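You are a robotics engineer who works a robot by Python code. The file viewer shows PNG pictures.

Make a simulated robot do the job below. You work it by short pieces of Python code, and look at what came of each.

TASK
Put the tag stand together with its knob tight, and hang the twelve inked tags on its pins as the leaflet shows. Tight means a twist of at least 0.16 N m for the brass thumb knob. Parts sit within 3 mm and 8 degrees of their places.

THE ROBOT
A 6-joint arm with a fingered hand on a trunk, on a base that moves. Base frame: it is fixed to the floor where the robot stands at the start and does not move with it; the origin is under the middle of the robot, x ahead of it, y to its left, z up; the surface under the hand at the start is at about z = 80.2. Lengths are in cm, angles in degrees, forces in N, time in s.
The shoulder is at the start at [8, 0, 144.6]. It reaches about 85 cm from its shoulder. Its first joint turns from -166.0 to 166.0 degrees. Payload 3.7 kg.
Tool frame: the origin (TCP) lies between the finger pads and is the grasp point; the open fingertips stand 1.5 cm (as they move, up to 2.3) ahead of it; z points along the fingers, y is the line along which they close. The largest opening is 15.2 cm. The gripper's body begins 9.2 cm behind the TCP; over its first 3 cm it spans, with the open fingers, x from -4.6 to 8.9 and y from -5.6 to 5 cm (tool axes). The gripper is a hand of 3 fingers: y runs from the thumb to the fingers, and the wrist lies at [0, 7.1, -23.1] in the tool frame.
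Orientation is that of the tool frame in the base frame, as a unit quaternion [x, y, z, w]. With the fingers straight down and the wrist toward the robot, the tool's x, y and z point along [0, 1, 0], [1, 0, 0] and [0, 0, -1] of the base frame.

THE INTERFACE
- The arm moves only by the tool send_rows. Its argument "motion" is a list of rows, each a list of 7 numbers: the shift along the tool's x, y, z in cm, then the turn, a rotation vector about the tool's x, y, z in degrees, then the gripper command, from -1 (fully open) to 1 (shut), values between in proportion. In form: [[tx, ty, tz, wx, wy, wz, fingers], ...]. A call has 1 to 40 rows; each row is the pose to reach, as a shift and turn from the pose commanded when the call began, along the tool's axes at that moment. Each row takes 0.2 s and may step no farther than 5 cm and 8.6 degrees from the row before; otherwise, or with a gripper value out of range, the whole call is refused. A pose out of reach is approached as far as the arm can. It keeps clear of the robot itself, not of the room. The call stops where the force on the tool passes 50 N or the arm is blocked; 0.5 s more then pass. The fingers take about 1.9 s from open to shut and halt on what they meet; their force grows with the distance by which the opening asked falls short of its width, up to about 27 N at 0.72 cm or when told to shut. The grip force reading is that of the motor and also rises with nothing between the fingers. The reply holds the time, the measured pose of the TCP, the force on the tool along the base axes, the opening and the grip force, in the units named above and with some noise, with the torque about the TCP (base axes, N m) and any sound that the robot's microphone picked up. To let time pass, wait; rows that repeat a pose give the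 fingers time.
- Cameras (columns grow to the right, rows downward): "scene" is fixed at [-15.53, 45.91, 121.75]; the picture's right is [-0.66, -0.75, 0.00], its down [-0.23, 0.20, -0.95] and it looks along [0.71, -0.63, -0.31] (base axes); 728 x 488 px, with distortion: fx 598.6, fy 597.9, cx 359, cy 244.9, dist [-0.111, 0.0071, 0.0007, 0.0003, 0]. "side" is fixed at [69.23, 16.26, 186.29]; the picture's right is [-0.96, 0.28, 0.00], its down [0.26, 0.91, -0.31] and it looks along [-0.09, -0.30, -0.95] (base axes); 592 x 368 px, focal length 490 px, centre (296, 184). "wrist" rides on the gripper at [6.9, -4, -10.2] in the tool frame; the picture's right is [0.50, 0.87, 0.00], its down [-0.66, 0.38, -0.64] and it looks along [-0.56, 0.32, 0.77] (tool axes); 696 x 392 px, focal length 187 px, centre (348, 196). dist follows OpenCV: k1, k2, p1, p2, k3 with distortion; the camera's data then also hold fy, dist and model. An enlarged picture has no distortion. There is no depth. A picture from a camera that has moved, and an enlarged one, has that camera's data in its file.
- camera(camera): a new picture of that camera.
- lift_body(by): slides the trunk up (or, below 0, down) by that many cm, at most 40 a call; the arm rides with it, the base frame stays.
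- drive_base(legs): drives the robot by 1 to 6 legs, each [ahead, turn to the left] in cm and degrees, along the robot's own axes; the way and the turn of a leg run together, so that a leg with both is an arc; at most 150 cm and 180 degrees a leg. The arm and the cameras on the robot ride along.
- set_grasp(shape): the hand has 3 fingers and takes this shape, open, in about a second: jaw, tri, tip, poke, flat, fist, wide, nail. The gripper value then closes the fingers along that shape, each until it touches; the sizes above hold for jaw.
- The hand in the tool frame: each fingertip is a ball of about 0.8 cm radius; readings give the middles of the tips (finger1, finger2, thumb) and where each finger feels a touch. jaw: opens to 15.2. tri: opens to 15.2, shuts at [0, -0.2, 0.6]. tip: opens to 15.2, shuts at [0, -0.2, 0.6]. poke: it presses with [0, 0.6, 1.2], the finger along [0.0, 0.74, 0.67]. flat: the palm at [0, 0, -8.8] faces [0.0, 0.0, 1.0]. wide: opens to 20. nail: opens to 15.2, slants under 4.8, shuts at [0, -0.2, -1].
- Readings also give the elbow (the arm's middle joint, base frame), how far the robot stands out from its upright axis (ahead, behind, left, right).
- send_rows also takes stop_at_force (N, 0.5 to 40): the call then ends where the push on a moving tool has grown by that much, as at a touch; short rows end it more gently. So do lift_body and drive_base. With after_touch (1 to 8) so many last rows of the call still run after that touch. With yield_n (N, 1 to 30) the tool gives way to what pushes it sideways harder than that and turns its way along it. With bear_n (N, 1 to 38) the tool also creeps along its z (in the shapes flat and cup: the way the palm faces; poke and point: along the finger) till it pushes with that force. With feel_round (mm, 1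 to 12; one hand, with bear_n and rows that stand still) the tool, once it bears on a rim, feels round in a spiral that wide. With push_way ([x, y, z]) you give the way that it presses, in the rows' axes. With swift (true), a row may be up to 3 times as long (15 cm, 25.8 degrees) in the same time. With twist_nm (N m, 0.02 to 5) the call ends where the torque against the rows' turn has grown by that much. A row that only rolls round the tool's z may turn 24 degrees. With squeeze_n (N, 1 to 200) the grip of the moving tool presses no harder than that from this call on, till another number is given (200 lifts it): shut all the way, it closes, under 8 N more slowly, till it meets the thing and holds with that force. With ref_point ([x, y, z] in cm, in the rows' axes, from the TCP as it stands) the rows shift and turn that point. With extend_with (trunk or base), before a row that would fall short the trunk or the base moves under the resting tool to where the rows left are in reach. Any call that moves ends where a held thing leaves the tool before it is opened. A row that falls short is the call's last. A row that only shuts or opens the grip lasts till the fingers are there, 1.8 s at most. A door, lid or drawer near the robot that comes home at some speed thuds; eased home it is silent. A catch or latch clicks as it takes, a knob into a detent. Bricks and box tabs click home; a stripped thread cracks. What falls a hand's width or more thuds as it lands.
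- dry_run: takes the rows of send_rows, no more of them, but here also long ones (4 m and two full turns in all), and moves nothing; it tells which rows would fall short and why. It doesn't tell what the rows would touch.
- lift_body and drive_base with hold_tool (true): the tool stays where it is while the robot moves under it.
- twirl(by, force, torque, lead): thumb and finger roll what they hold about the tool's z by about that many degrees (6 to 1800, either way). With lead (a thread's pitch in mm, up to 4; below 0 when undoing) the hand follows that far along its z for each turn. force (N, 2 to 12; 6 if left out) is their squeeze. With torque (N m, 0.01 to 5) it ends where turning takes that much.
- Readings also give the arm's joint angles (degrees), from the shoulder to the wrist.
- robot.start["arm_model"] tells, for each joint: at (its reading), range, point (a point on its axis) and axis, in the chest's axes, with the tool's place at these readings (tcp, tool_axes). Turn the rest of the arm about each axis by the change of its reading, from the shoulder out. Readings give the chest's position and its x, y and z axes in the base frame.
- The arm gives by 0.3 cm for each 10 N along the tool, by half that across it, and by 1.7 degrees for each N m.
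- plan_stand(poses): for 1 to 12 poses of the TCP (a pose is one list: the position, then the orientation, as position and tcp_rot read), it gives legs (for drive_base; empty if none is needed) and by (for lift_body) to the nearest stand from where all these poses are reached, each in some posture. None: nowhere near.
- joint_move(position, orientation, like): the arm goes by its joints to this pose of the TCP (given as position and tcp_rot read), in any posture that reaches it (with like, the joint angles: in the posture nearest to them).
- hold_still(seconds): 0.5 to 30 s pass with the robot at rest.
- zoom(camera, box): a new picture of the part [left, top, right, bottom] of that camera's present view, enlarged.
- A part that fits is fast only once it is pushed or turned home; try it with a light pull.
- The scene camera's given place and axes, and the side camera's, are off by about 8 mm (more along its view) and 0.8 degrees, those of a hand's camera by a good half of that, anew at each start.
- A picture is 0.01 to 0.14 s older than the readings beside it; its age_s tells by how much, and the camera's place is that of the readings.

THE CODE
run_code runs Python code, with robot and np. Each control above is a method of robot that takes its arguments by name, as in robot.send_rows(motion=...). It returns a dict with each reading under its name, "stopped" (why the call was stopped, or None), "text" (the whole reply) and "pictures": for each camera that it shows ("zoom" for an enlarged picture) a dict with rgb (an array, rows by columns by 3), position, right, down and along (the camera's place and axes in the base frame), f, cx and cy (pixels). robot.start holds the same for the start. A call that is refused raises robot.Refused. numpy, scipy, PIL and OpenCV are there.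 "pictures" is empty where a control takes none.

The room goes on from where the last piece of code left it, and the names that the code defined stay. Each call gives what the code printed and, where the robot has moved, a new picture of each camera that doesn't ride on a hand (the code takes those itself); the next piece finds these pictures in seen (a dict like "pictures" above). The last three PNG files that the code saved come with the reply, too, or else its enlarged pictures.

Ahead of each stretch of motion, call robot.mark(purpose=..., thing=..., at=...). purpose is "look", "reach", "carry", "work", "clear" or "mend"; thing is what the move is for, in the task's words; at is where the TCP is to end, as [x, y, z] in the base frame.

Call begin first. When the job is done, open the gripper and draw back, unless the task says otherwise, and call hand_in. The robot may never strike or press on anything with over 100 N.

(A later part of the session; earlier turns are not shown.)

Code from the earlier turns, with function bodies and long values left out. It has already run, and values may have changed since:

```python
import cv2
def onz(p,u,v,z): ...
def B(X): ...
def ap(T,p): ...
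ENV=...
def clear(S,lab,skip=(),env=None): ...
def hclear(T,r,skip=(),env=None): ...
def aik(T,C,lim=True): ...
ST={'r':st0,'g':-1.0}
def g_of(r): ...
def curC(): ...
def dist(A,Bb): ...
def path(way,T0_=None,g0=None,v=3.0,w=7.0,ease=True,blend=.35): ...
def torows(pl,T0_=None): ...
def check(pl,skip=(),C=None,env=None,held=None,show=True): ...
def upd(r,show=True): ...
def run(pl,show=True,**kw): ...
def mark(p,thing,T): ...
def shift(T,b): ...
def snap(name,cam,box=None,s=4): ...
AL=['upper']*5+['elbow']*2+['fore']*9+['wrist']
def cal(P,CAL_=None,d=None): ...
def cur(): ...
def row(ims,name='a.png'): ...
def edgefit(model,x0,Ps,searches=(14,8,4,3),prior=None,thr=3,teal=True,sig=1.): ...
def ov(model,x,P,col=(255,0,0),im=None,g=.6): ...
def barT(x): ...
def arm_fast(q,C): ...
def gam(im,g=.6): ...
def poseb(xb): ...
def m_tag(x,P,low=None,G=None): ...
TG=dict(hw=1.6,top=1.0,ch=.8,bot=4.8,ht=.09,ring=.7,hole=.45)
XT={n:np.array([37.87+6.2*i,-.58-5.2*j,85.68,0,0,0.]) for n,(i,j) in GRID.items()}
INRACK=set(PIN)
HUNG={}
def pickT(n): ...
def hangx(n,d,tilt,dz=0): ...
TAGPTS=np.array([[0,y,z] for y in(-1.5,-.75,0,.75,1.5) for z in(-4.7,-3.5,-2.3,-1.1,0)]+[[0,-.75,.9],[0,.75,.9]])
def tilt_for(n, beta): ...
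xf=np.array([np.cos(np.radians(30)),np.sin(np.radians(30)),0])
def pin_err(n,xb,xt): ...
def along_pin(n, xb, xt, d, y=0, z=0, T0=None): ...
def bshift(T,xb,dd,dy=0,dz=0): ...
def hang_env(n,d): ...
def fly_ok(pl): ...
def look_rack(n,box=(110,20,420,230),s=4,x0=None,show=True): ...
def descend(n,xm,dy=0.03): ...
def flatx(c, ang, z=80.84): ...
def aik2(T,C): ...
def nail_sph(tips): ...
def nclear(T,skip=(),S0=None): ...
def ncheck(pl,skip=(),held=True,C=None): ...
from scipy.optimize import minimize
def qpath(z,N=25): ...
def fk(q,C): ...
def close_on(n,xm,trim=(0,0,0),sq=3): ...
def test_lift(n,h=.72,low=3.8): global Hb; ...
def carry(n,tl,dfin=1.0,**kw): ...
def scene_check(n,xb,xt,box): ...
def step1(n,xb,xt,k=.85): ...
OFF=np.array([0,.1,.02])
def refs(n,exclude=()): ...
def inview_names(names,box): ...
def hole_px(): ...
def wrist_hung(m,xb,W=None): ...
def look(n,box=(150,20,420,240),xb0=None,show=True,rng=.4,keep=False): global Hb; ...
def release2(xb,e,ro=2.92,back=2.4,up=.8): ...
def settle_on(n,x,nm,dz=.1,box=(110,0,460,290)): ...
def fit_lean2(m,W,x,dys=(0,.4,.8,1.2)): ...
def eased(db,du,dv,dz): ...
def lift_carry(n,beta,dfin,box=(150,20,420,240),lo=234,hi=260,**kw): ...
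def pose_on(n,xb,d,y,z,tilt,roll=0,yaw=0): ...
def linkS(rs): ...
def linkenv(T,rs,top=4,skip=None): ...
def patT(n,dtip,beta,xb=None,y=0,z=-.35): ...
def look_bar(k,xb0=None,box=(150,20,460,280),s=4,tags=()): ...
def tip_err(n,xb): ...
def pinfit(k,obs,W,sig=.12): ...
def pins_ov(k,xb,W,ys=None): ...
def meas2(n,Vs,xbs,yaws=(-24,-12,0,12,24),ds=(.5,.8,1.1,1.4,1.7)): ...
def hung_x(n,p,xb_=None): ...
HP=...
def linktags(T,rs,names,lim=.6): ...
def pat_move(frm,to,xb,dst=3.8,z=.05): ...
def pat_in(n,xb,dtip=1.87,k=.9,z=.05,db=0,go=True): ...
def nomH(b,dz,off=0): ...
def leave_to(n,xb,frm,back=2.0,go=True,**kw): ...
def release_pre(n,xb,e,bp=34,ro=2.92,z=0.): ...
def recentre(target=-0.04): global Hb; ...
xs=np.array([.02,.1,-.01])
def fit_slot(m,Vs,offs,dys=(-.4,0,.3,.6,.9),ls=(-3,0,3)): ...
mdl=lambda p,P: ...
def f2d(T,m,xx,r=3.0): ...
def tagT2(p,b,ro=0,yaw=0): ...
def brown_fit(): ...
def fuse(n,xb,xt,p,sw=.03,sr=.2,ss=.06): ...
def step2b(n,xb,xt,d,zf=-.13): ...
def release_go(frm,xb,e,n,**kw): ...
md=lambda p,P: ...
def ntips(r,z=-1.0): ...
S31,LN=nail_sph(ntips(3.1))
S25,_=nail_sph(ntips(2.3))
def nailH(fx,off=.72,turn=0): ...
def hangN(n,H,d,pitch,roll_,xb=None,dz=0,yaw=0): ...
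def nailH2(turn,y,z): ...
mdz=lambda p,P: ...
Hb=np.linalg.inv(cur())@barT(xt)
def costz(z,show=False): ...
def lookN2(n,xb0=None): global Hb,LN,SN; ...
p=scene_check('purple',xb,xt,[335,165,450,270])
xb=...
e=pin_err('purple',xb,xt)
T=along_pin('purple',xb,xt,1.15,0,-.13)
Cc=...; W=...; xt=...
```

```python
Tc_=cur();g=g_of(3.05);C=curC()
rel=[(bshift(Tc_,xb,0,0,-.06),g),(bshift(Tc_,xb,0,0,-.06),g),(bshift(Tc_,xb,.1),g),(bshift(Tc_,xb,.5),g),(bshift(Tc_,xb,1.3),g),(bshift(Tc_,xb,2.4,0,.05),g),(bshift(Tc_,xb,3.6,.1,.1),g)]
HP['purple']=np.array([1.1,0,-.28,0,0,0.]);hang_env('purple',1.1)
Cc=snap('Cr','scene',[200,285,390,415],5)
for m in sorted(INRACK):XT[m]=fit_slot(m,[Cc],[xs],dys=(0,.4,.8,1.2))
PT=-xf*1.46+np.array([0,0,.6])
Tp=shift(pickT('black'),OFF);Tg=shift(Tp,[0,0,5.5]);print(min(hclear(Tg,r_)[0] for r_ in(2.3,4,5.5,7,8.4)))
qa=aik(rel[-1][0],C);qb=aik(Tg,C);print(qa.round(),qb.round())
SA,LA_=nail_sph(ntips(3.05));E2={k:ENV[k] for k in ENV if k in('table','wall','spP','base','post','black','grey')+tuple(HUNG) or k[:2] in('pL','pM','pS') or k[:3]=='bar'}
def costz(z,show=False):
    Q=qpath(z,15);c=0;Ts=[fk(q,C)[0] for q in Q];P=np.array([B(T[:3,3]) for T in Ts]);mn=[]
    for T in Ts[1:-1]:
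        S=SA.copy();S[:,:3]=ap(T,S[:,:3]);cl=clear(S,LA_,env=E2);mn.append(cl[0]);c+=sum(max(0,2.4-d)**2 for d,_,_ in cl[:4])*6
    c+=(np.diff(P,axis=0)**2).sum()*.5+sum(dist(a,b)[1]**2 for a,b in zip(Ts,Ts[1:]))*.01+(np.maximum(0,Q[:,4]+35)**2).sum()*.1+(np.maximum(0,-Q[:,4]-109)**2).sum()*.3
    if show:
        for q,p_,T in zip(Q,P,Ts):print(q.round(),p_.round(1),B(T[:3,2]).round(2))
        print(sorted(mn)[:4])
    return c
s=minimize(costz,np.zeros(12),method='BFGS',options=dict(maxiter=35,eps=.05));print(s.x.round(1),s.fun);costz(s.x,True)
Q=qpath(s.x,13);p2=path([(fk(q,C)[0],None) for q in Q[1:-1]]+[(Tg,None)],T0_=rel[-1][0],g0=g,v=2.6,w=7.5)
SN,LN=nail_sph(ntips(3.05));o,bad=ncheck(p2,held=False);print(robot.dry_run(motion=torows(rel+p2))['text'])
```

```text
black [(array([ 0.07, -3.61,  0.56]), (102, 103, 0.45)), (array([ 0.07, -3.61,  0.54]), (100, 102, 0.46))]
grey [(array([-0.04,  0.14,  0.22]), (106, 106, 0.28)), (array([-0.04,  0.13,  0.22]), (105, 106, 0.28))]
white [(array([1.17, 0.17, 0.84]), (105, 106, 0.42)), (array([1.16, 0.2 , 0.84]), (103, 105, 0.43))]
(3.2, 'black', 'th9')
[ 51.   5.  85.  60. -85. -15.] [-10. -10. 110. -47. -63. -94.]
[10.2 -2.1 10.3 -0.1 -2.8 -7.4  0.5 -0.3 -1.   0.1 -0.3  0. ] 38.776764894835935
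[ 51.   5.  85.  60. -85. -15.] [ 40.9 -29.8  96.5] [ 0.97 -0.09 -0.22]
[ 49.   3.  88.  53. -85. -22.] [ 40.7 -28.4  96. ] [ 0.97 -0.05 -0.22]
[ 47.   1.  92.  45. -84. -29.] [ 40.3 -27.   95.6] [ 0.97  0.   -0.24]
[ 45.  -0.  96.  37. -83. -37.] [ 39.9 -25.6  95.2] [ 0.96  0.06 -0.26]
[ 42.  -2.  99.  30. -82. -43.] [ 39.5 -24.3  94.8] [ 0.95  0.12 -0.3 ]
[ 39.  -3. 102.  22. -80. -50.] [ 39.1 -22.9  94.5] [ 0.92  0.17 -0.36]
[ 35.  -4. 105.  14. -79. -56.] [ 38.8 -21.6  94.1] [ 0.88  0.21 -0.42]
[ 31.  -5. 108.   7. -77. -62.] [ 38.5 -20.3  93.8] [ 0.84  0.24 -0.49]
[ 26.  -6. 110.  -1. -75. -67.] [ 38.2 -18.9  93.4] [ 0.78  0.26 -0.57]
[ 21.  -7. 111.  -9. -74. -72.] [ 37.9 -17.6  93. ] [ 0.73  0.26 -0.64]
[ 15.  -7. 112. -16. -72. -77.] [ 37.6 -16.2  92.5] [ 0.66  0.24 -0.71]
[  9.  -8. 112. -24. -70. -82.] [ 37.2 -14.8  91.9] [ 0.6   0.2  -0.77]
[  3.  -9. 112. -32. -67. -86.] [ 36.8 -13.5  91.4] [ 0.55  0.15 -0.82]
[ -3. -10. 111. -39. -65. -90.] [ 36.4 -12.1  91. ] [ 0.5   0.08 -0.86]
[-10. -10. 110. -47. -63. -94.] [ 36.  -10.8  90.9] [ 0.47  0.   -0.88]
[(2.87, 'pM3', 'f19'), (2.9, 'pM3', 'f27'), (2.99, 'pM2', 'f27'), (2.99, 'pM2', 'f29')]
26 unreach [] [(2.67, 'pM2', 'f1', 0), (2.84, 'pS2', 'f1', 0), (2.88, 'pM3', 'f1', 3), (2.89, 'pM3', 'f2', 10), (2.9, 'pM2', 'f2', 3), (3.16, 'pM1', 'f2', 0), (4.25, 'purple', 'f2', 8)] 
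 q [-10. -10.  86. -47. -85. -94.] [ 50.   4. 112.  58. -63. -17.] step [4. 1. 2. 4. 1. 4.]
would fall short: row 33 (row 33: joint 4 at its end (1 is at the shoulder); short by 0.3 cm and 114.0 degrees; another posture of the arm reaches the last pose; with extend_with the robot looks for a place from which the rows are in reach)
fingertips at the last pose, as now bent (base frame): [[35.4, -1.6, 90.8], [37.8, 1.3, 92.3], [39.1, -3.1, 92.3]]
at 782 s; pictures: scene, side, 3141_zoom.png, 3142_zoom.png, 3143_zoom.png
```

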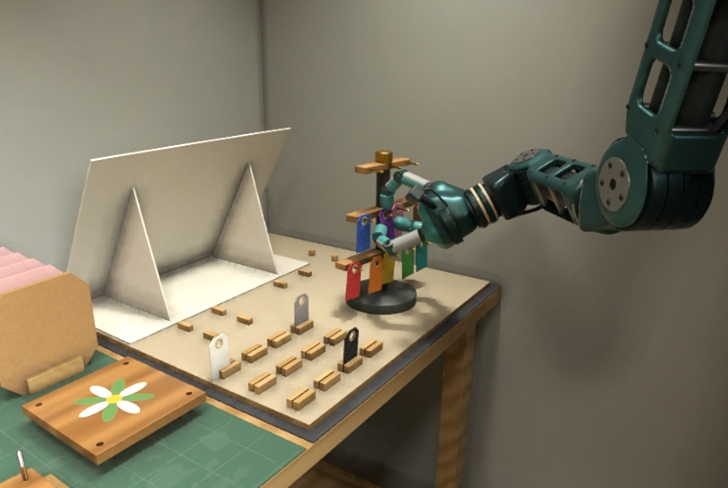

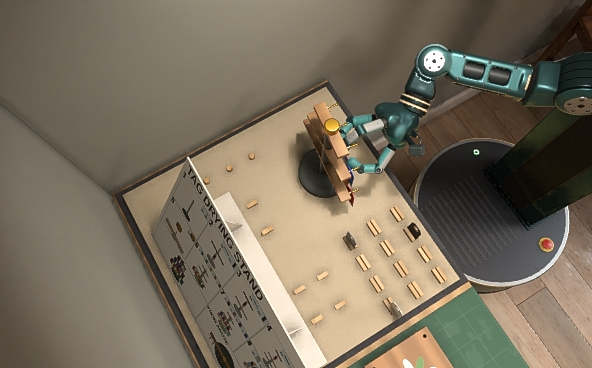

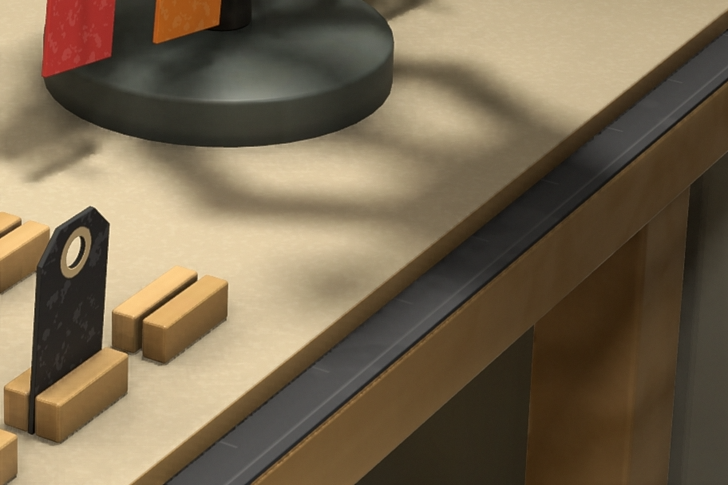

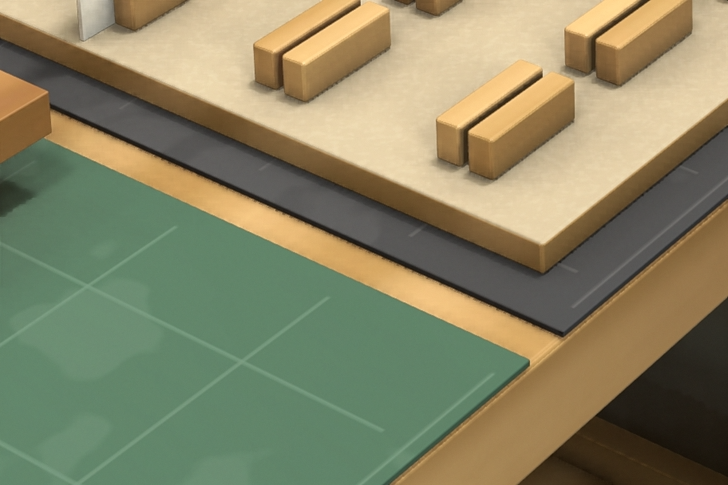

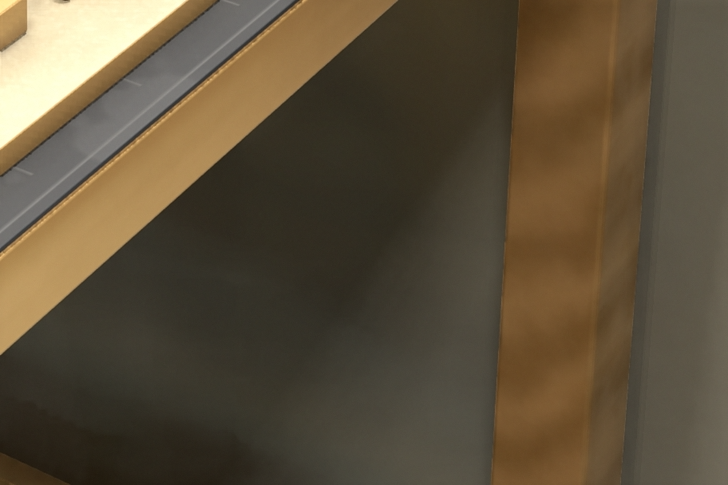

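```python
print([round(dist(cur(),T)[1]) for T,g in p2][-6:])
mark('clear','purple tag',rel[-1][0]);r=run(rel+p2[:4]);print(r.get('touch'))
Cc=snap('Cs','scene',[335,165,450,305],6);row([Cc['rgb']],'b.png')
d=robot.dry_run(motion=torows(p2[4:]));print(d['text'],dist(cur(),Tg))
if not r['stopped'] and d['text'].startswith('every'):
    mark('reach','black tag',Tp);r=run(p2[4:])
    if not r['stopped']:
        r=upd(robot.set_grasp(shape='tip'));ST['g']=-1.
        Tpre=shift(Tp,[0,0,1.9])
        pl=path([(shift(Tg,[0,0,-.8]),g_of(4.5)),(shift(Tpre,[0,0,1.0]),g_of(3.0)),(Tpre,g_of(3.0))],v=1.6);pl+=[pl[-1]]*2
        o,bad=check(pl,skip=tuple(INRACK))
        if fly_ok(pl)>.3 and o[0][0]>.5:
            r=run(pl,squeeze_n=3);print(r['fingertips']);x,xm=look_rack('black',box=(110,20,460,290))
```

```text
[152, 159, 167, 174, 179, 178]
t 785.4 B [ 40.36 -27.    95.49] F [ 0.39 -0.1  -0.2 ] open 4.66 gf 0.0 q [47.0, 1.6, 0.0, 91.8, 44.8, -84.0, -29.5] zc 142.75 ["joints allow a turn about the tool's z of: [190.0, -110.0]", 'stops so far: 1']
None
every row is in reach
fingertips at the last pose, as now bent (base frame): [[34.6, -1.9, 90.5], [37.8, 1.8, 92.5], [39.2, -3.5, 92.6]] (np.float64(17.340955805283567), np.float64(156.4783797508306))
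t 790.2 B [ 36.01 -10.89  91.2 ] F [ 0.41 -0.01  0.7 ] open 4.66 gf 0.0 q [-9.7, -10.3, 0.0, 110.7, -46.8, -63.7, -94.6] zc 142.75 ["joints allow a turn about the tool's z of: [80.0, -40.0]", 'stops so far: 1']
t 791.1 B [ 36.04 -10.91  91.2 ] F [-0.1  -0.39 -0.1 ] open 14.69 gf 0.1 q [-9.6, -10.3, 0.0, 110.8, -46.6, -63.6, -94.6] zc 142.75 ['stops so far: 1']
rows 12 unreach [] clear [(3.29, 'table', 'f1', 9), (3.43, 'hblack', 'f1', 9), (4.4, 'horange', 'f2', 9), (4.81, 'horange', 'f1', 8), (6.3, 'column', 'arm', 0)]
  qmin [-10. -10. 102. -50. -63. -95.] qmax [ -9. -10. 111. -46. -58. -87.] maxstep [0. 0. 2. 1. 1. 2.]
rack clearance (0.85, 9)
t 794.4 B [ 36.01 -10.76  87.24] F [ 0.38 -0.52  0.4 ] open 4.52 gf 0.0 q [-9.7, -10.2, 0.0, 102.1, -50.2, -57.8, -86.8] zc 142.75 ['mean force: [0.54, -0.05, -0.4]', "joints allow a turn about the tool's z of: [290.0, -40.0]", 'stops so far: 1']
[[2.61, 1.56, 0.63], [-2.52, 1.48, 0.64], [0.0, -3.14, 0.5]]
['grey', 'black', 'white'] [0.1  0.12 0.14] (256, 283, 0.38) black [-0.01  0.   -0.   -0.09  0.58 -1.46] (94, 98, 0.29)
at 794 s; pictures: scene, side, b.png, a.png
```

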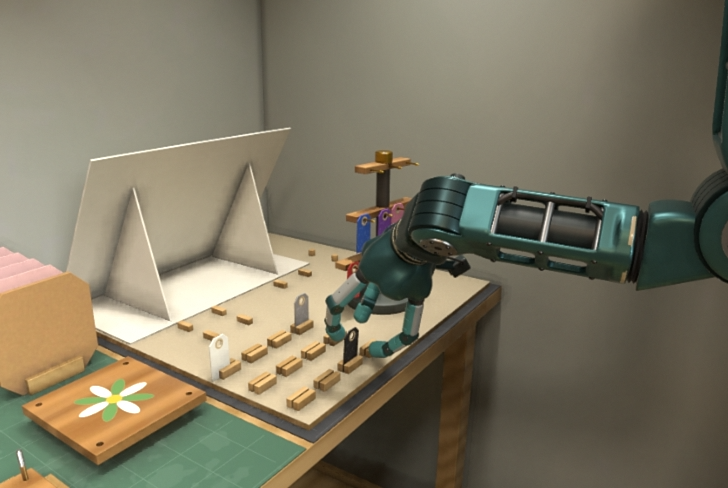

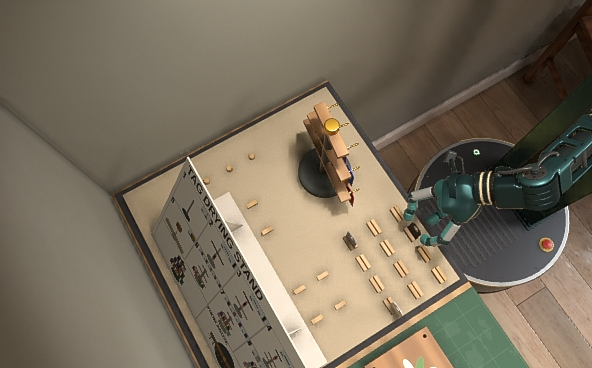

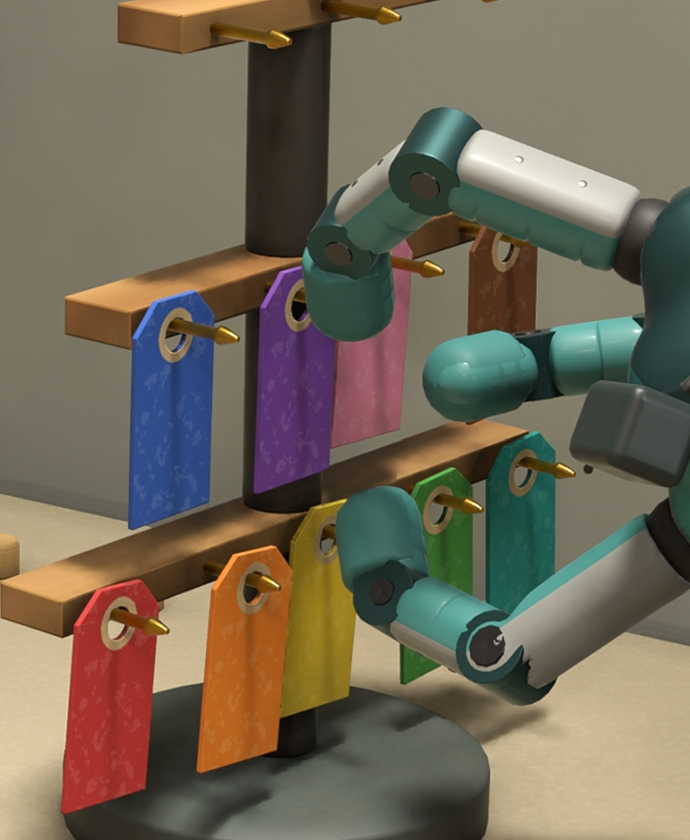

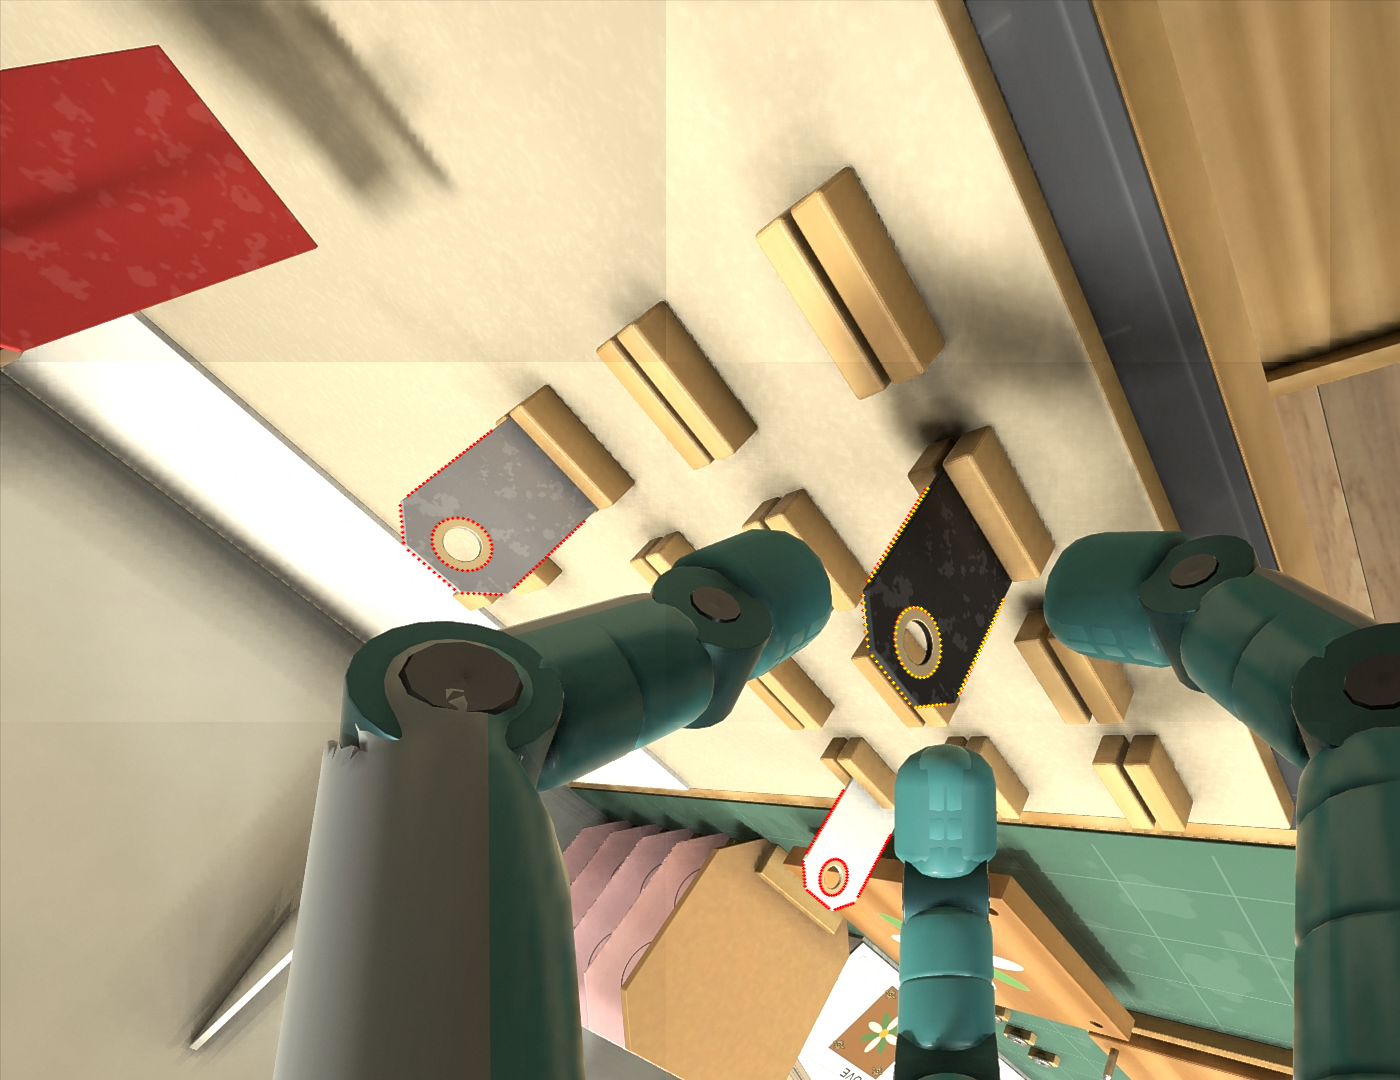

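```python
descend('black',xm,dy=.02);print(ST['r']['fingertips'])
x,xm,tr=settle_on('black',x,['black','white','grey'],dz=-.12)
```

```text
rows 7 unreach [] clear [(1.55, 'table', 'f1', 5), (2.67, 'horange', 'f2', 5), (2.74, 'hbrown', 'th', 5), (6.5, 'column', 'arm', 0), (19.59, 'black', 'wrist', 5)]
  qmin [-10. -10.  98. -52. -58. -86.] qmax [-10. -10. 102. -50. -56. -84.] maxstep [0. 0. 1. 0. 1. 1.]
t 796.0 B [ 36.12 -10.89  85.46] F [-0.53 -0.06  0.  ] open 4.4 gf 0.0 q [-9.7, -9.8, 0.0, 98.3, -52.0, -55.9, -83.9] zc 142.75 ["joints allow a turn about the tool's z of: [290.0, -40.0]", 'stops so far: 1']
None
[[2.61, 1.56, 0.63], [-2.56, 1.49, 0.63], [-0.01, -3.06, 0.51]]
['black', 'white', 'grey']
[ 0.05  0.07 -0.03] (262, 264, 0.5) tag [-0.    0.   -0.    0.05  0.14 -1.21] (92, 96, 0.33)
to trim [ 0.11  0.03 -0.07]
[-0.01  0.16  0.  ] (244, 255, 0.42) tag [ 0.01 -0.01 -0.    0.07  0.21 -1.05] (85, 90, 0.3)
left to trim [-0.04  0.07  0.04]
hole px [236.04 472.3 ]
at 797 s; pictures: scene, side, b.png
```

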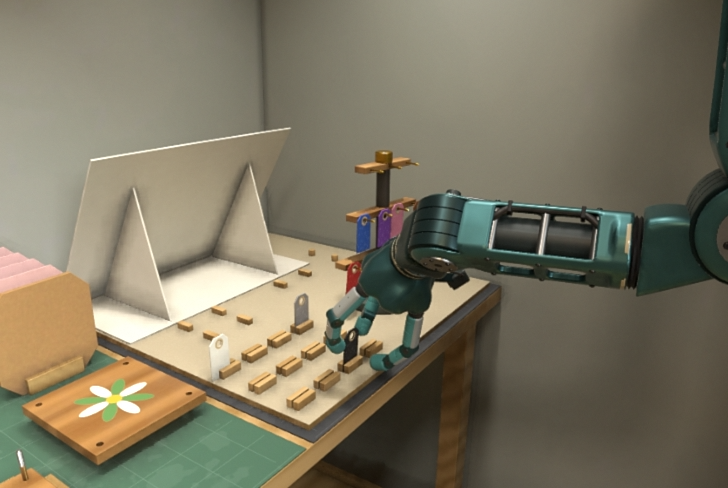

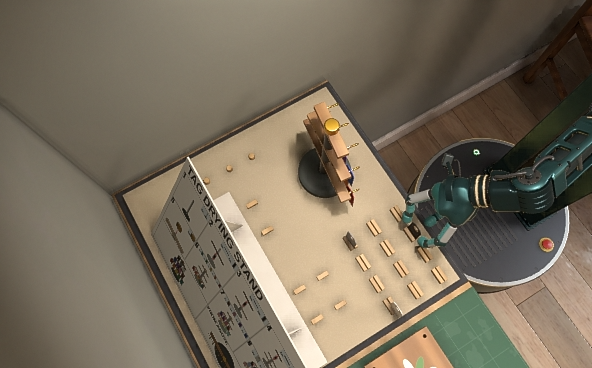

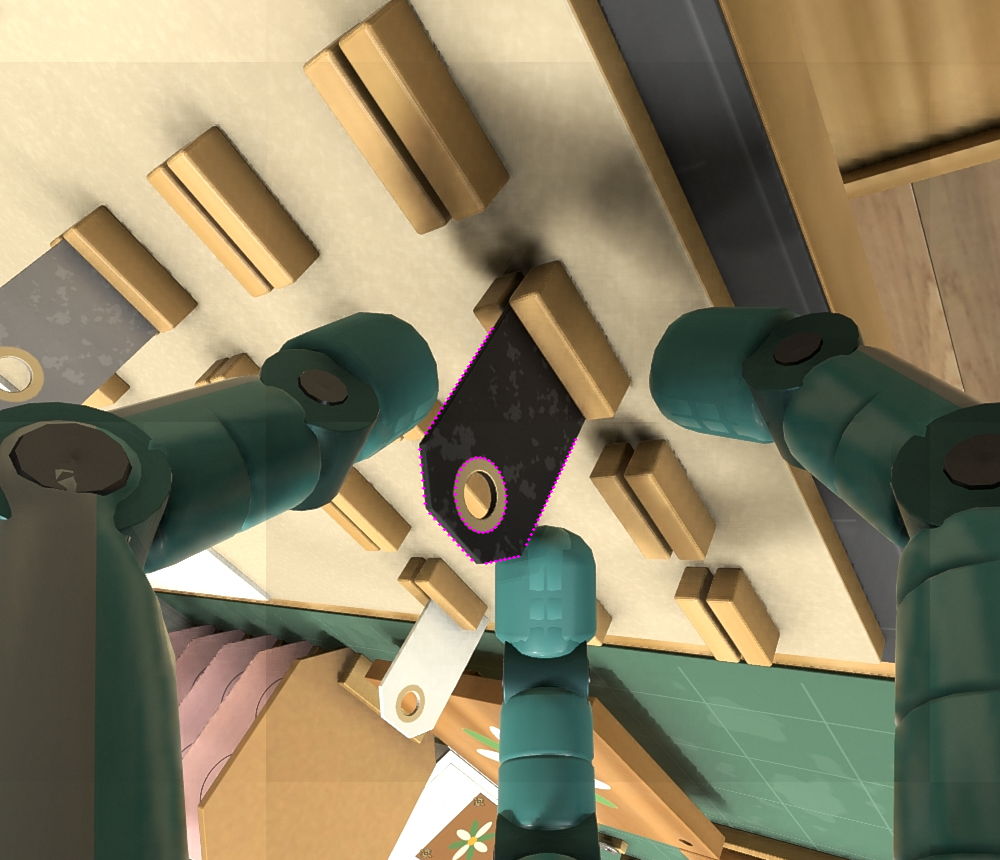

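```python
xt=close_on('black',xm,trim=(.03,.07,0));recentre();print(hole_px(),'depth',-Hb[:3,3]@xf,Hb[:3,3])
```

```text
t 797.9 az 117.1 B [ 36.21 -10.94  85.51] F [0.93 0.37 0.8 ] M [0.04, 0.01, -0.03] gf 2.8 r [1.93 2.55 2.68] None []
[None, [-1.93, 0.71, 0.66], [-0.34, -2.12, 0.59]] [[1.65, 1.01, 0.52], [-2.19, 1.3, 0.61], [-0.04, -2.68, 0.61]]
touch depth 1.3164290293039667 1.354448637286709 before 1.495361875934821
hole [-1.26 -0.72  0.38] depth -1.4534839355568092 [ 37.56 -10.81  85.71   0.69  -4.12  -0.44] (72, 75, 0.36)
[[-3.05 -0.01 -1.49]
 [-0.12  2.2  -0.32]
 [ 0.04 -2.32 -0.21]] [None, [-0.03, 1.56, -0.33], [0.01, -1.68, -0.21]]
slide -0.03079787268967102
[236.07 471.16] depth 1.4435586103438576 [-1.25 -0.72  0.36]
at 798 s; pictures: scene, side, a.png
```

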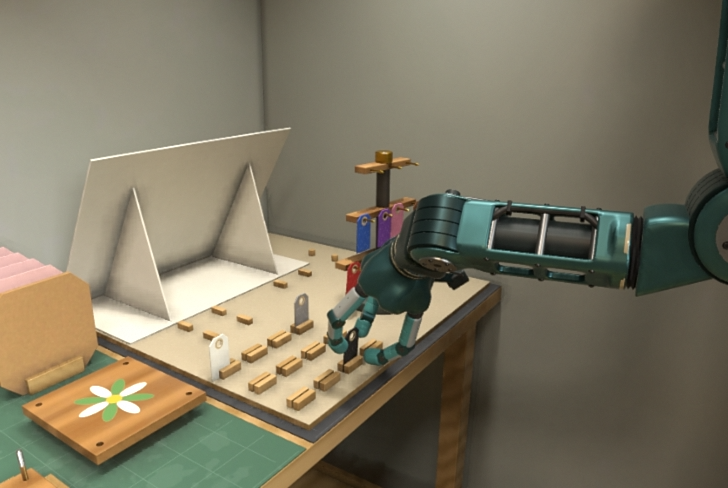

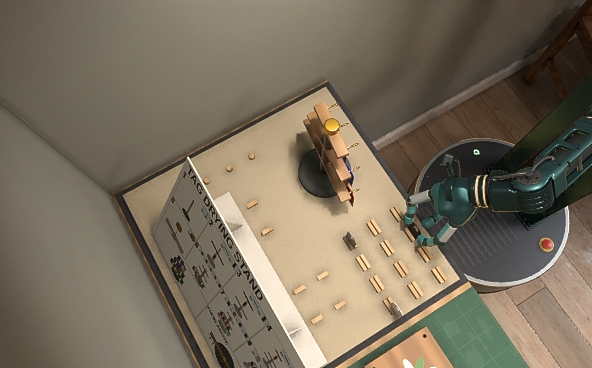

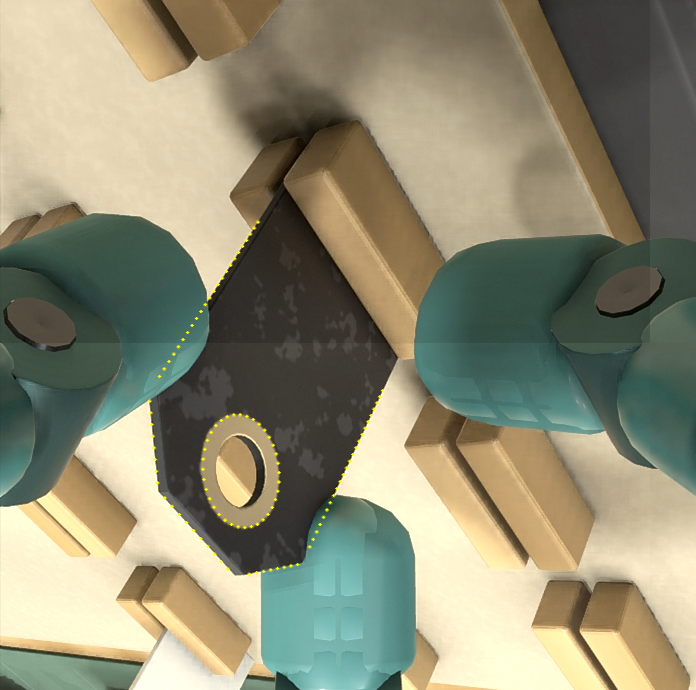

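```python
def lift_carry2(n,beta,dfin,**kw):
    mark('carry',n+' tag',poseb(hangx(n,dfin,2)));p0=hole_px()
    if not test_lift(n):return
    recentre();p1=hole_px();dp=-Hb[:3,3]@xf;print('hole px',p0,p1,'depth',dp)
    if np.abs(p1-p0).max()>5 or not 228<p1[0]<243 or dp<1.39:print('CHECK GRIP');return
    return go_carry(n,beta,dfin,**kw)
def go_carry(n,beta,dfin,**kw):
    INRACK.discard(n);ENV.pop(n,None)
    tl=tilt_for(n,beta);T=poseb(hangx(n,dfin,tl,-.1));print('tilt',tl,linkenv(T,[2.1,2.92,2.92],5))
    r=carry(n,tl,dfin,**kw)
    if r and not r['stopped']:return look(n)
res=lift_carry2('black',31,1.55)
if res:
    xb,xt,e=res;p=scene_check('black',xb,xt,[335,120,450,225]);xbf=fuse('black',xb,xt,p)
```

```text
t 799.0 az 117.1 B [ 36.23 -10.59  86.15] F [ 0.12  0.07 -0.5 ] M [0.03, 0.02, 0.0] gf 3.5 r [1.93 2.55 2.56] None []
[None, [-1.92, 0.69, 0.67], [-0.3, -2.01, 0.6]] [[1.65, 1.01, 0.52], [-2.19, 1.3, 0.61], [-0.07, -2.56, 0.57]]
touch depth 1.3177687752661222 1.2648076211353314 apart 3.1494920225331575
hole [-1.2  -0.68  0.37] depth 1.3785151866308862 was 1.4435586103438576 [ 37.69 -10.58  86.4    0.7   -4.66  -1.07] (79, 81, 0.38)
[[-2.98 -0.04 -1.45]
 [-0.07  2.21 -0.3 ]
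 [ 0.09 -2.19 -0.17]] [None, [0.03, 1.55, -0.32], [0.02, -1.6, -0.24]]
slide 0.0921031595625191
hole px [236.07 471.16] [240.89 469.3 ] depth 1.4078905943634072
tilt 7.75 [(0.25, 'post', 'thm'), (0.27, 'pS1', 'tht'), (0.46, 'barS', 'tht'), (1.14, 'spP', 'tht'), (1.45, 'pS2', 'tht')]
rows 13 unreach [] clear [(0.58, 'pS1', 'th', 11), (0.6, 'pS2', 'held', 11), (1.07, 'pS2', 'f2', 11), (2.05, 'purple', 'held', 11), (2.08, 'barS', 'th', 11)]
  qmin [  -9.  -10.  109.  -47.  -71. -125.] qmax [ 19.   7. 124. -27. -63. -94.] maxstep [4. 2. 5. 3. 3. 5.]
t 802.5 B [ 39.46 -26.42 103.59] F [-0.08 -0.29  0.  ] open 2.91 gf 3.7 q [18.8, 3.2, 0.0, 122.6, -27.1, -70.5, -125.0] zc 142.66 ["joints allow a turn about the tool's z of: [60.0, -30.0]", 'heard: thud', 'stops so far: 1', 'stopped in row 16: the held thing left the tool; the commanded pose is now the measured one']
None [[1.66, 0.97, 0.56], [-1.7, 0.99, 0.46], [-0.05, -2.19, 0.47]]
at 803 s; pictures: scene, side, a.png
```

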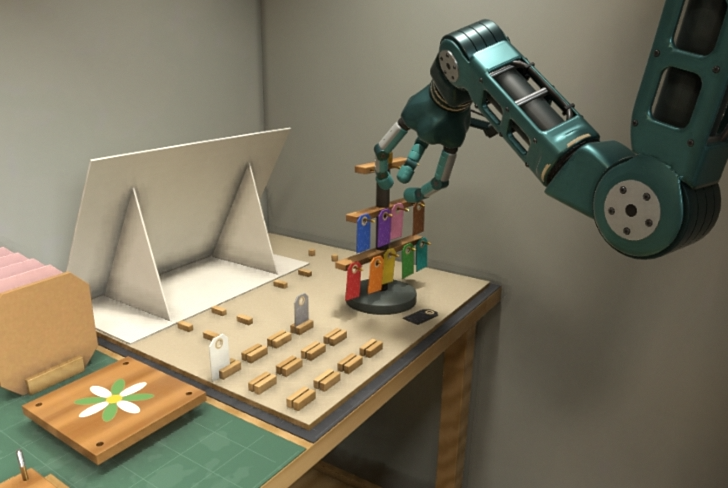

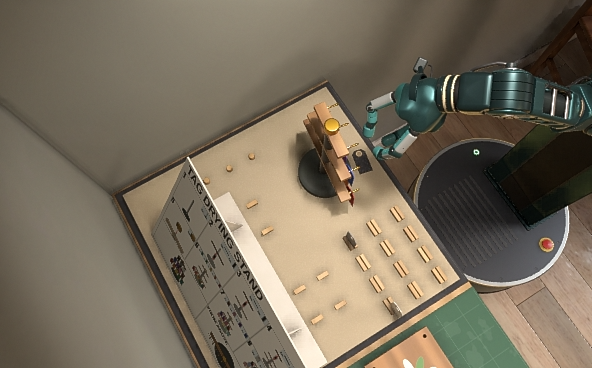

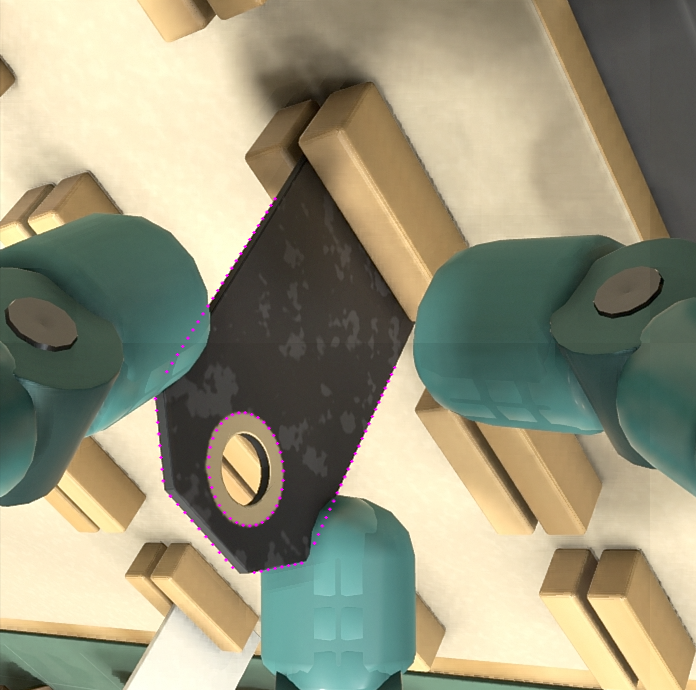

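```python
Ss=snap('Ss','side',[320,115,410,195],6);Cc=snap('Cr','scene',[370,275,470,350],6)
row([gam(Ss['rgb'],.7),gam(Cc['rgb'],.7)],'a.png')
Cs=snap('Cs','scene',[335,165,450,305],6);row([Cs['rgb']],'c.png')
W=snap('w_full','wrist');row([cv2.resize(gam(W['rgb'],.8),None,fx=2,fy=2)],'b.png');print(TG)
```

```text
{'hw': 1.6, 'top': 1.0, 'ch': 0.8, 'bot': 4.8, 'ht': 0.09, 'ring': 0.7, 'hole': 0.45}
at 803 s; pictures: a.png, c.png, b.png
```

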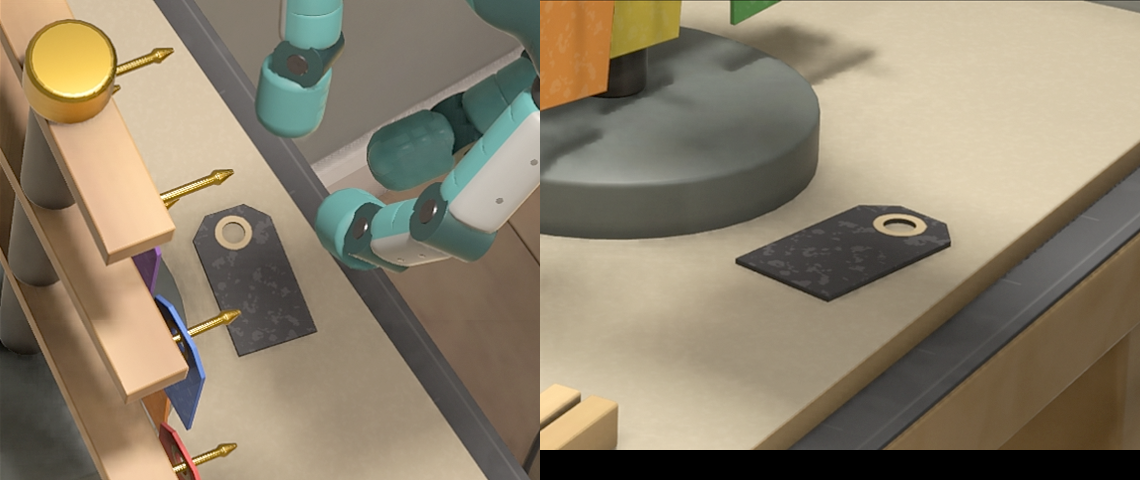

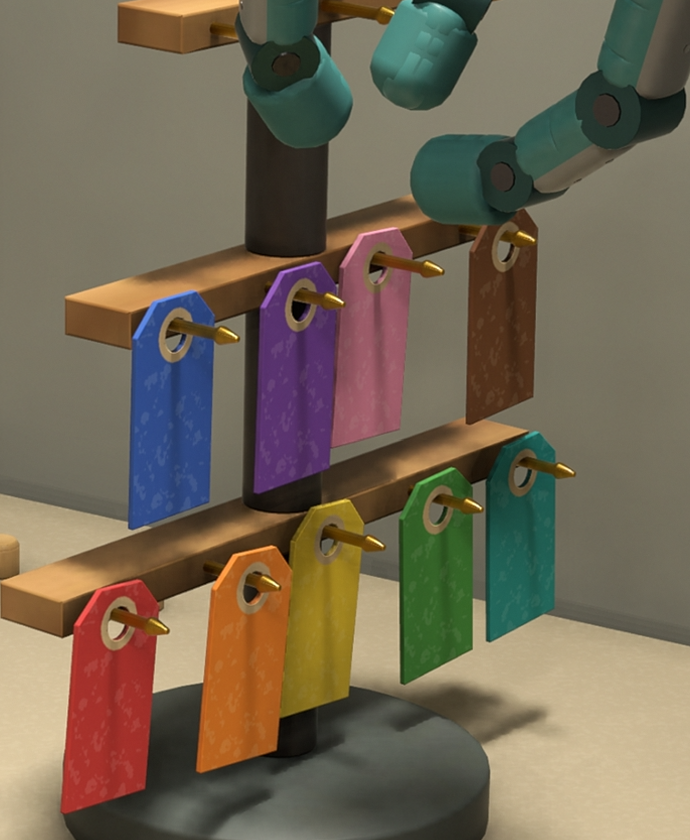

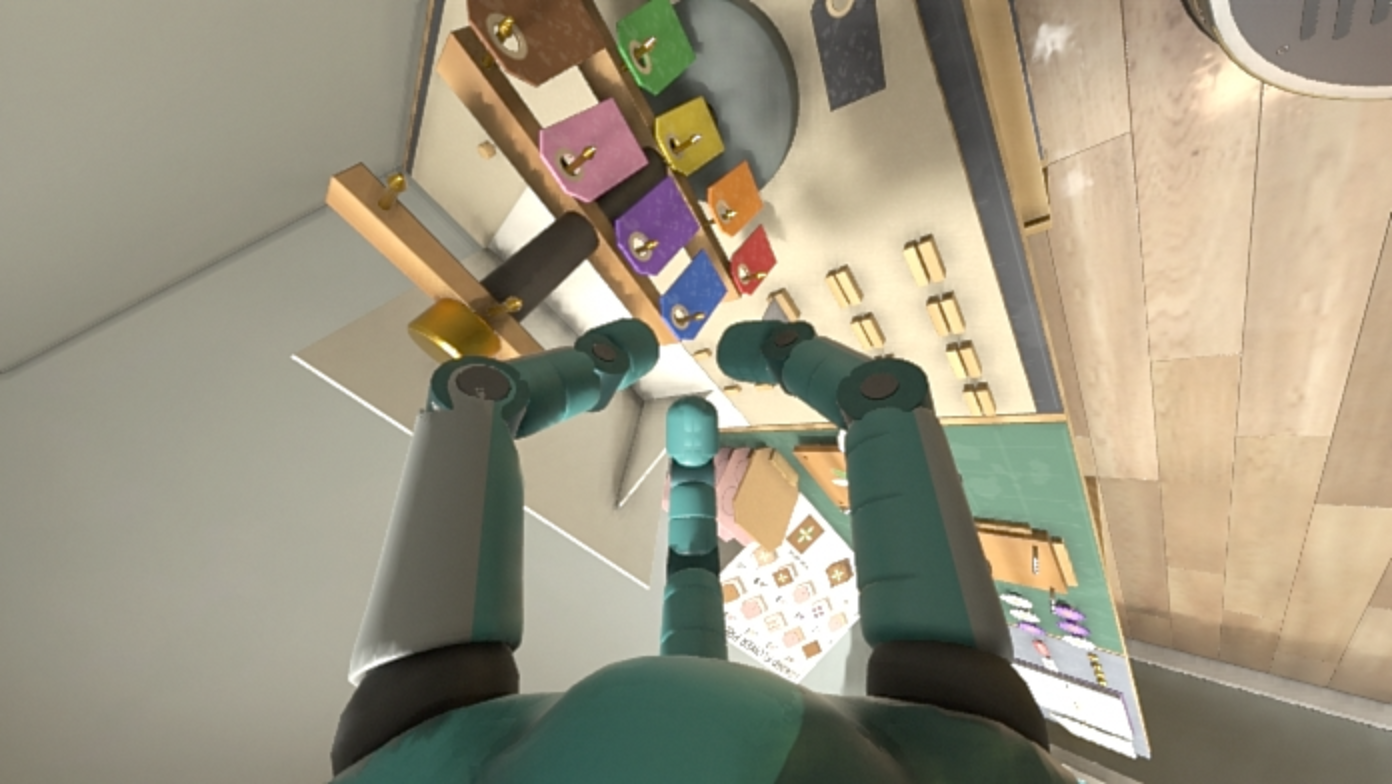

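```python
h=B(onz(cal(Ss),233,232,80.93));bt=B(onz(cal(Ss),278,343,80.93));print(h,bt,np.linalg.norm(h-bt))
ang=np.degrees(np.arctan2(*(h-bt)[1::-1]));p0=np.r_[h[:2],ang]
md=lambda p,P:m_tag(flatx(p[:2],p[2]),P)
for P in(Ss,Cc):
    P['tc']=ap(np.linalg.inv(barT(flatx(h,ang))),cal(P)['position']);p,info=edgefit(md,p0,[P],searches=(12,8,5,3),prior=[.5,.5,5],teal=False);print(P['cam'],p,info);P['p']=p
pf=(Ss['p']+Cc['p'])/2;TF=barT(flatx(pf[:2],pf[2]));C=curC()
print('bottom corners',B(ap(TF,np.array([0,1.6,-4.8]))),B(ap(TF,np.array([0,-1.6,-4.8]))))
def nailH3(fx,turn,y,z,flip=False):
    H=nailH(fx,0,turn)
    if flip:H[:3,:3]=H[:3,:3]@np.diag([1,-1,-1.])
    H[:3,3]-=H[:3,:3]@np.array([0,y,z]);return H
for flip,zc in((False,-.75),(True,-3.05)):
  for fx in('f1','th','f2'):
    for turn in(-8,0,8):
        H=nailH3(fx,turn,0,zc,flip);T=TF@np.linalg.inv(H);qs=aik2(T,C);a=''
        if qs:S,sc=arm_fast(qs[0],C);a=clear(S,AL)[:1]
        print(flip,fx,turn,'pick',qs,nclear(T,('table',),S31)[:4],a)
```

```text
[ 37.11 -32.71  80.93] [ 38.13 -28.01  80.93] 4.808780257332915
side [  37.1   -32.71 -102.36] (123, 123, 0.19)
scene [  37.22  -32.74 -102.76] (116, 116, 0.39)
bottom corners [ 39.77 -28.39  80.84] [ 36.64 -27.69  80.84]
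False f1 -8 pick [array([ 37.,  20.,  60.,  35., -56., 119.])] [(-1.54, 'base', 'th7'), (-1.47, 'brown', 'cam'), (-0.56, 'yellow', 'th4'), (-0.16, 'green', 'cam')] [(7.87, 'pS0', 'wrist')]
False f1 0 pick [array([ 38.,  22.,  57.,  38., -60., 110.])] [(-1.54, 'base', 'th7'), (-1.35, 'brown', 'cam'), (-0.85, 'orange', 'th4'), (-0.32, 'green', 'cam')] [(7.33, 'pS0', 'wrist')]
False f1 8 pick [array([ 39.,  24.,  53.,  40., -64., 101.])] [(-1.14, 'pink', 'cam'), (-1.09, 'base', 'th7'), (-0.72, 'orange', 'th4'), (-0.51, 'brown', 'cam')] [(7.05, 'pS0', 'wrist')]
False th -8 pick [array([ 22.,  32.,  40., -42., -75., -79.])] [(-1.54, 'base', 'f27'), (-0.56, 'yellow', 'f24'), (0.17, 'orange', 'f24'), (0.38, 'pL2', 'f21')] [(-0.23, 'pS2', 'wrist')]
False th 0 pick [array([ 22.,  29.,  46., -42., -72., -87.])] [(-1.54, 'base', 'f27'), (-0.84, 'orange', 'f24'), (0.28, 'yellow', 'f24'), (0.91, 'pL2', 'f21')] [(0.65, 'pS2', 'wrist')]
False th 8 pick [array([ 22.,  26.,  50., -41., -68., -95.])] [(-1.09, 'base', 'f27'), (-0.72, 'orange', 'f24'), (1.2, 'pL2', 'palm'), (1.3, 'yellow', 'f24')] [(1.97, 'pS2', 'wrist')]
False f2 -8 pick [] [(-1.54, 'base', 'f17'), (-1.07, 'pS0', 'neck'), (-0.56, 'yellow', 'f14'), (0.17, 'orange', 'f14')] 
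False f2 0 pick [] [(-1.54, 'base', 'f17'), (-1.22, 'pS0', 'neck'), (-0.84, 'orange', 'f14'), (0.1, 'pM1', 'neck')] 
False f2 8 pick [] [(-1.16, 'pS0', 'neck'), (-1.09, 'base', 'f17'), (-0.72, 'orange', 'f14'), (-0.24, 'pS1', 'neck')] 
True f1 -8 pick [] [(-1.28, 'pS2', 'neck'), (-0.98, 'base', 'f27'), (-0.47, 'pM2', 'neck'), (-0.22, 'pS1', 'neck')] 
True f1 0 pick [] [(-1.54, 'base', 'f27'), (-1.38, 'pS2', 'neck'), (-0.3, 'green', 'f24'), (-0.27, 'pM2', 'neck')] 
True f1 8 pick [] [(-1.54, 'base', 'f27'), (-1.27, 'pS2', 'neck'), (-0.31, 'yellow', 'f24'), (0.01, 'pM2', 'neck')] 
True th -8 pick [array([ 37.,  39.,  26.,  39., -81.,  61.])] [(-0.98, 'base', 'f17'), (-0.66, 'blue', 'cam'), (-0.22, 'purple', 'cam'), (-0.11, 'barL', 'cam')] [(2.35, 'pS0', 'wrist')]
True th 0 pick [] [(-1.54, 'base', 'f17'), (-1.37, 'blue', 'cam'), (-0.3, 'green', 'f14'), (-0.1, 'barL', 'cam')] 
True th 8 pick [] [(-1.68, 'blue', 'cam'), (-1.54, 'base', 'f17'), (-0.31, 'yellow', 'f14'), (-0.14, 'orange', 'cam')] 
True f2 -8 pick [array([  24.,   16.,   66.,  -22.,  -48., -144.]), array([ 24.,  16.,  66., 158.,  48.,  36.])] [(-0.98, 'base', 'th7'), (0.25, 'green', 'th4'), (1.22, 'pL2', 'palm'), (1.49, 'yellow', 'th4')] [(6.49, 'pS2', 'wrist')]
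True f2 0 pick [array([  25.,   15.,   67.,  -15.,  -45., -156.])] [(-1.54, 'base', 'th7'), (-0.3, 'green', 'th4'), (0.48, 'yellow', 'th4'), (0.77, 'pL2', 'th1')] [(7.16, 'pS2', 'wrist')]
True f2 8 pick [array([  27.,   15.,   68.,   -7.,  -43., -170.])] [(-1.54, 'base', 'th7'), (-0.31, 'yellow', 'th4'), (0.2, 'green', 'th4'), (0.31, 'pL2', 'th1')] [(7.39, 'pS2', 'wrist')]
at 803 s; pictures: none, as the robot has not moved
```

```python
C=curC()
for fx in('f1','th'):
    H=nailH3(fx,0,0,-.6)
    for pitch in(12,20):
        T2=hangN('black',H,.6,pitch,0);qs=aik2(T2,C);print(fx,pitch,qs,nclear(T2,(),S25)[:4],nclear(T2,(),S31)[:2])
outs=[]
for fx in('f1','th'):
  H=nailH3(fx,0,0,-.75)
  for az in(-160,-140,-120,-102,-85):
    for u in(36.8,37.6):
      for v in(-26,-24.5,-23,-21.5):
        TFx=barT(flatx([u,v],az));T=TFx@np.linalg.inv(H);qs=aik2(T,C)
        if not qs:continue
        S,sc=arm_fast(qs[0],C);cl=(nclear(T,('table',),S31)+clear(S,AL));cl.sort()
        P=np.c_[ap(TFx,TAGPTS),np.full(len(TAGPTS),.1)];ct=clear(P,['t']*len(P),('table',))[0]
        umin=min(B(ap(T,t))[0] for t in ntips(3.1))
        outs.append((fx,az,u,v,qs[0],cl[0],ct[:2],round(umin,1)))
for o in outs:
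    if o[5][0]>.7 and o[6][0]>.5 and o[7]>34.9:print(o)
```

```text
f1 12 [array([ 41.,   5.,  98.,  58., -80.,   5.])] [(0.59, 'pS2', 'f19'), (0.76, 'barS', 'f19'), (1.13, 'pS1', 'f28'), (1.53, 'spP', 'f28')] [(1.18, 'pS1', 'f28'), (1.33, 'barS', 'f19')]
f1 20 [array([ 40.,   8., 102.,  52., -88.,  16.])] [(0.65, 'barS', 'f19'), (0.66, 'pS2', 'f19'), (0.93, 'pS1', 'f28'), (1.77, 'spP', 'f28')] [(0.93, 'pS1', 'f28'), (1.23, 'barS', 'f19')]
th 12 [array([ 33.,  -2.,  84., 149., -43.,  35.]), array([  33.,   -2.,   84.,  -31.,   43., -145.])] [(0.59, 'pS2', 'th9'), (0.76, 'barS', 'th9'), (1.13, 'pS1', 'f18'), (1.53, 'spP', 'f18')] [(1.18, 'pS1', 'f18'), (1.33, 'barS', 'th9')]
th 20 [array([ 33.,  -3.,  93., 133., -31.,  51.]), array([  33.,   -3.,   93.,  -47.,   31., -129.])] [(0.65, 'barS', 'th9'), (0.66, 'pS2', 'th9'), (0.93, 'pS1', 'f18'), (1.77, 'spP', 'f18')] [(0.93, 'pS1', 'f18'), (1.23, 'barS', 'th9')]
at 803 s; pictures: none, as the robot has not moved
```

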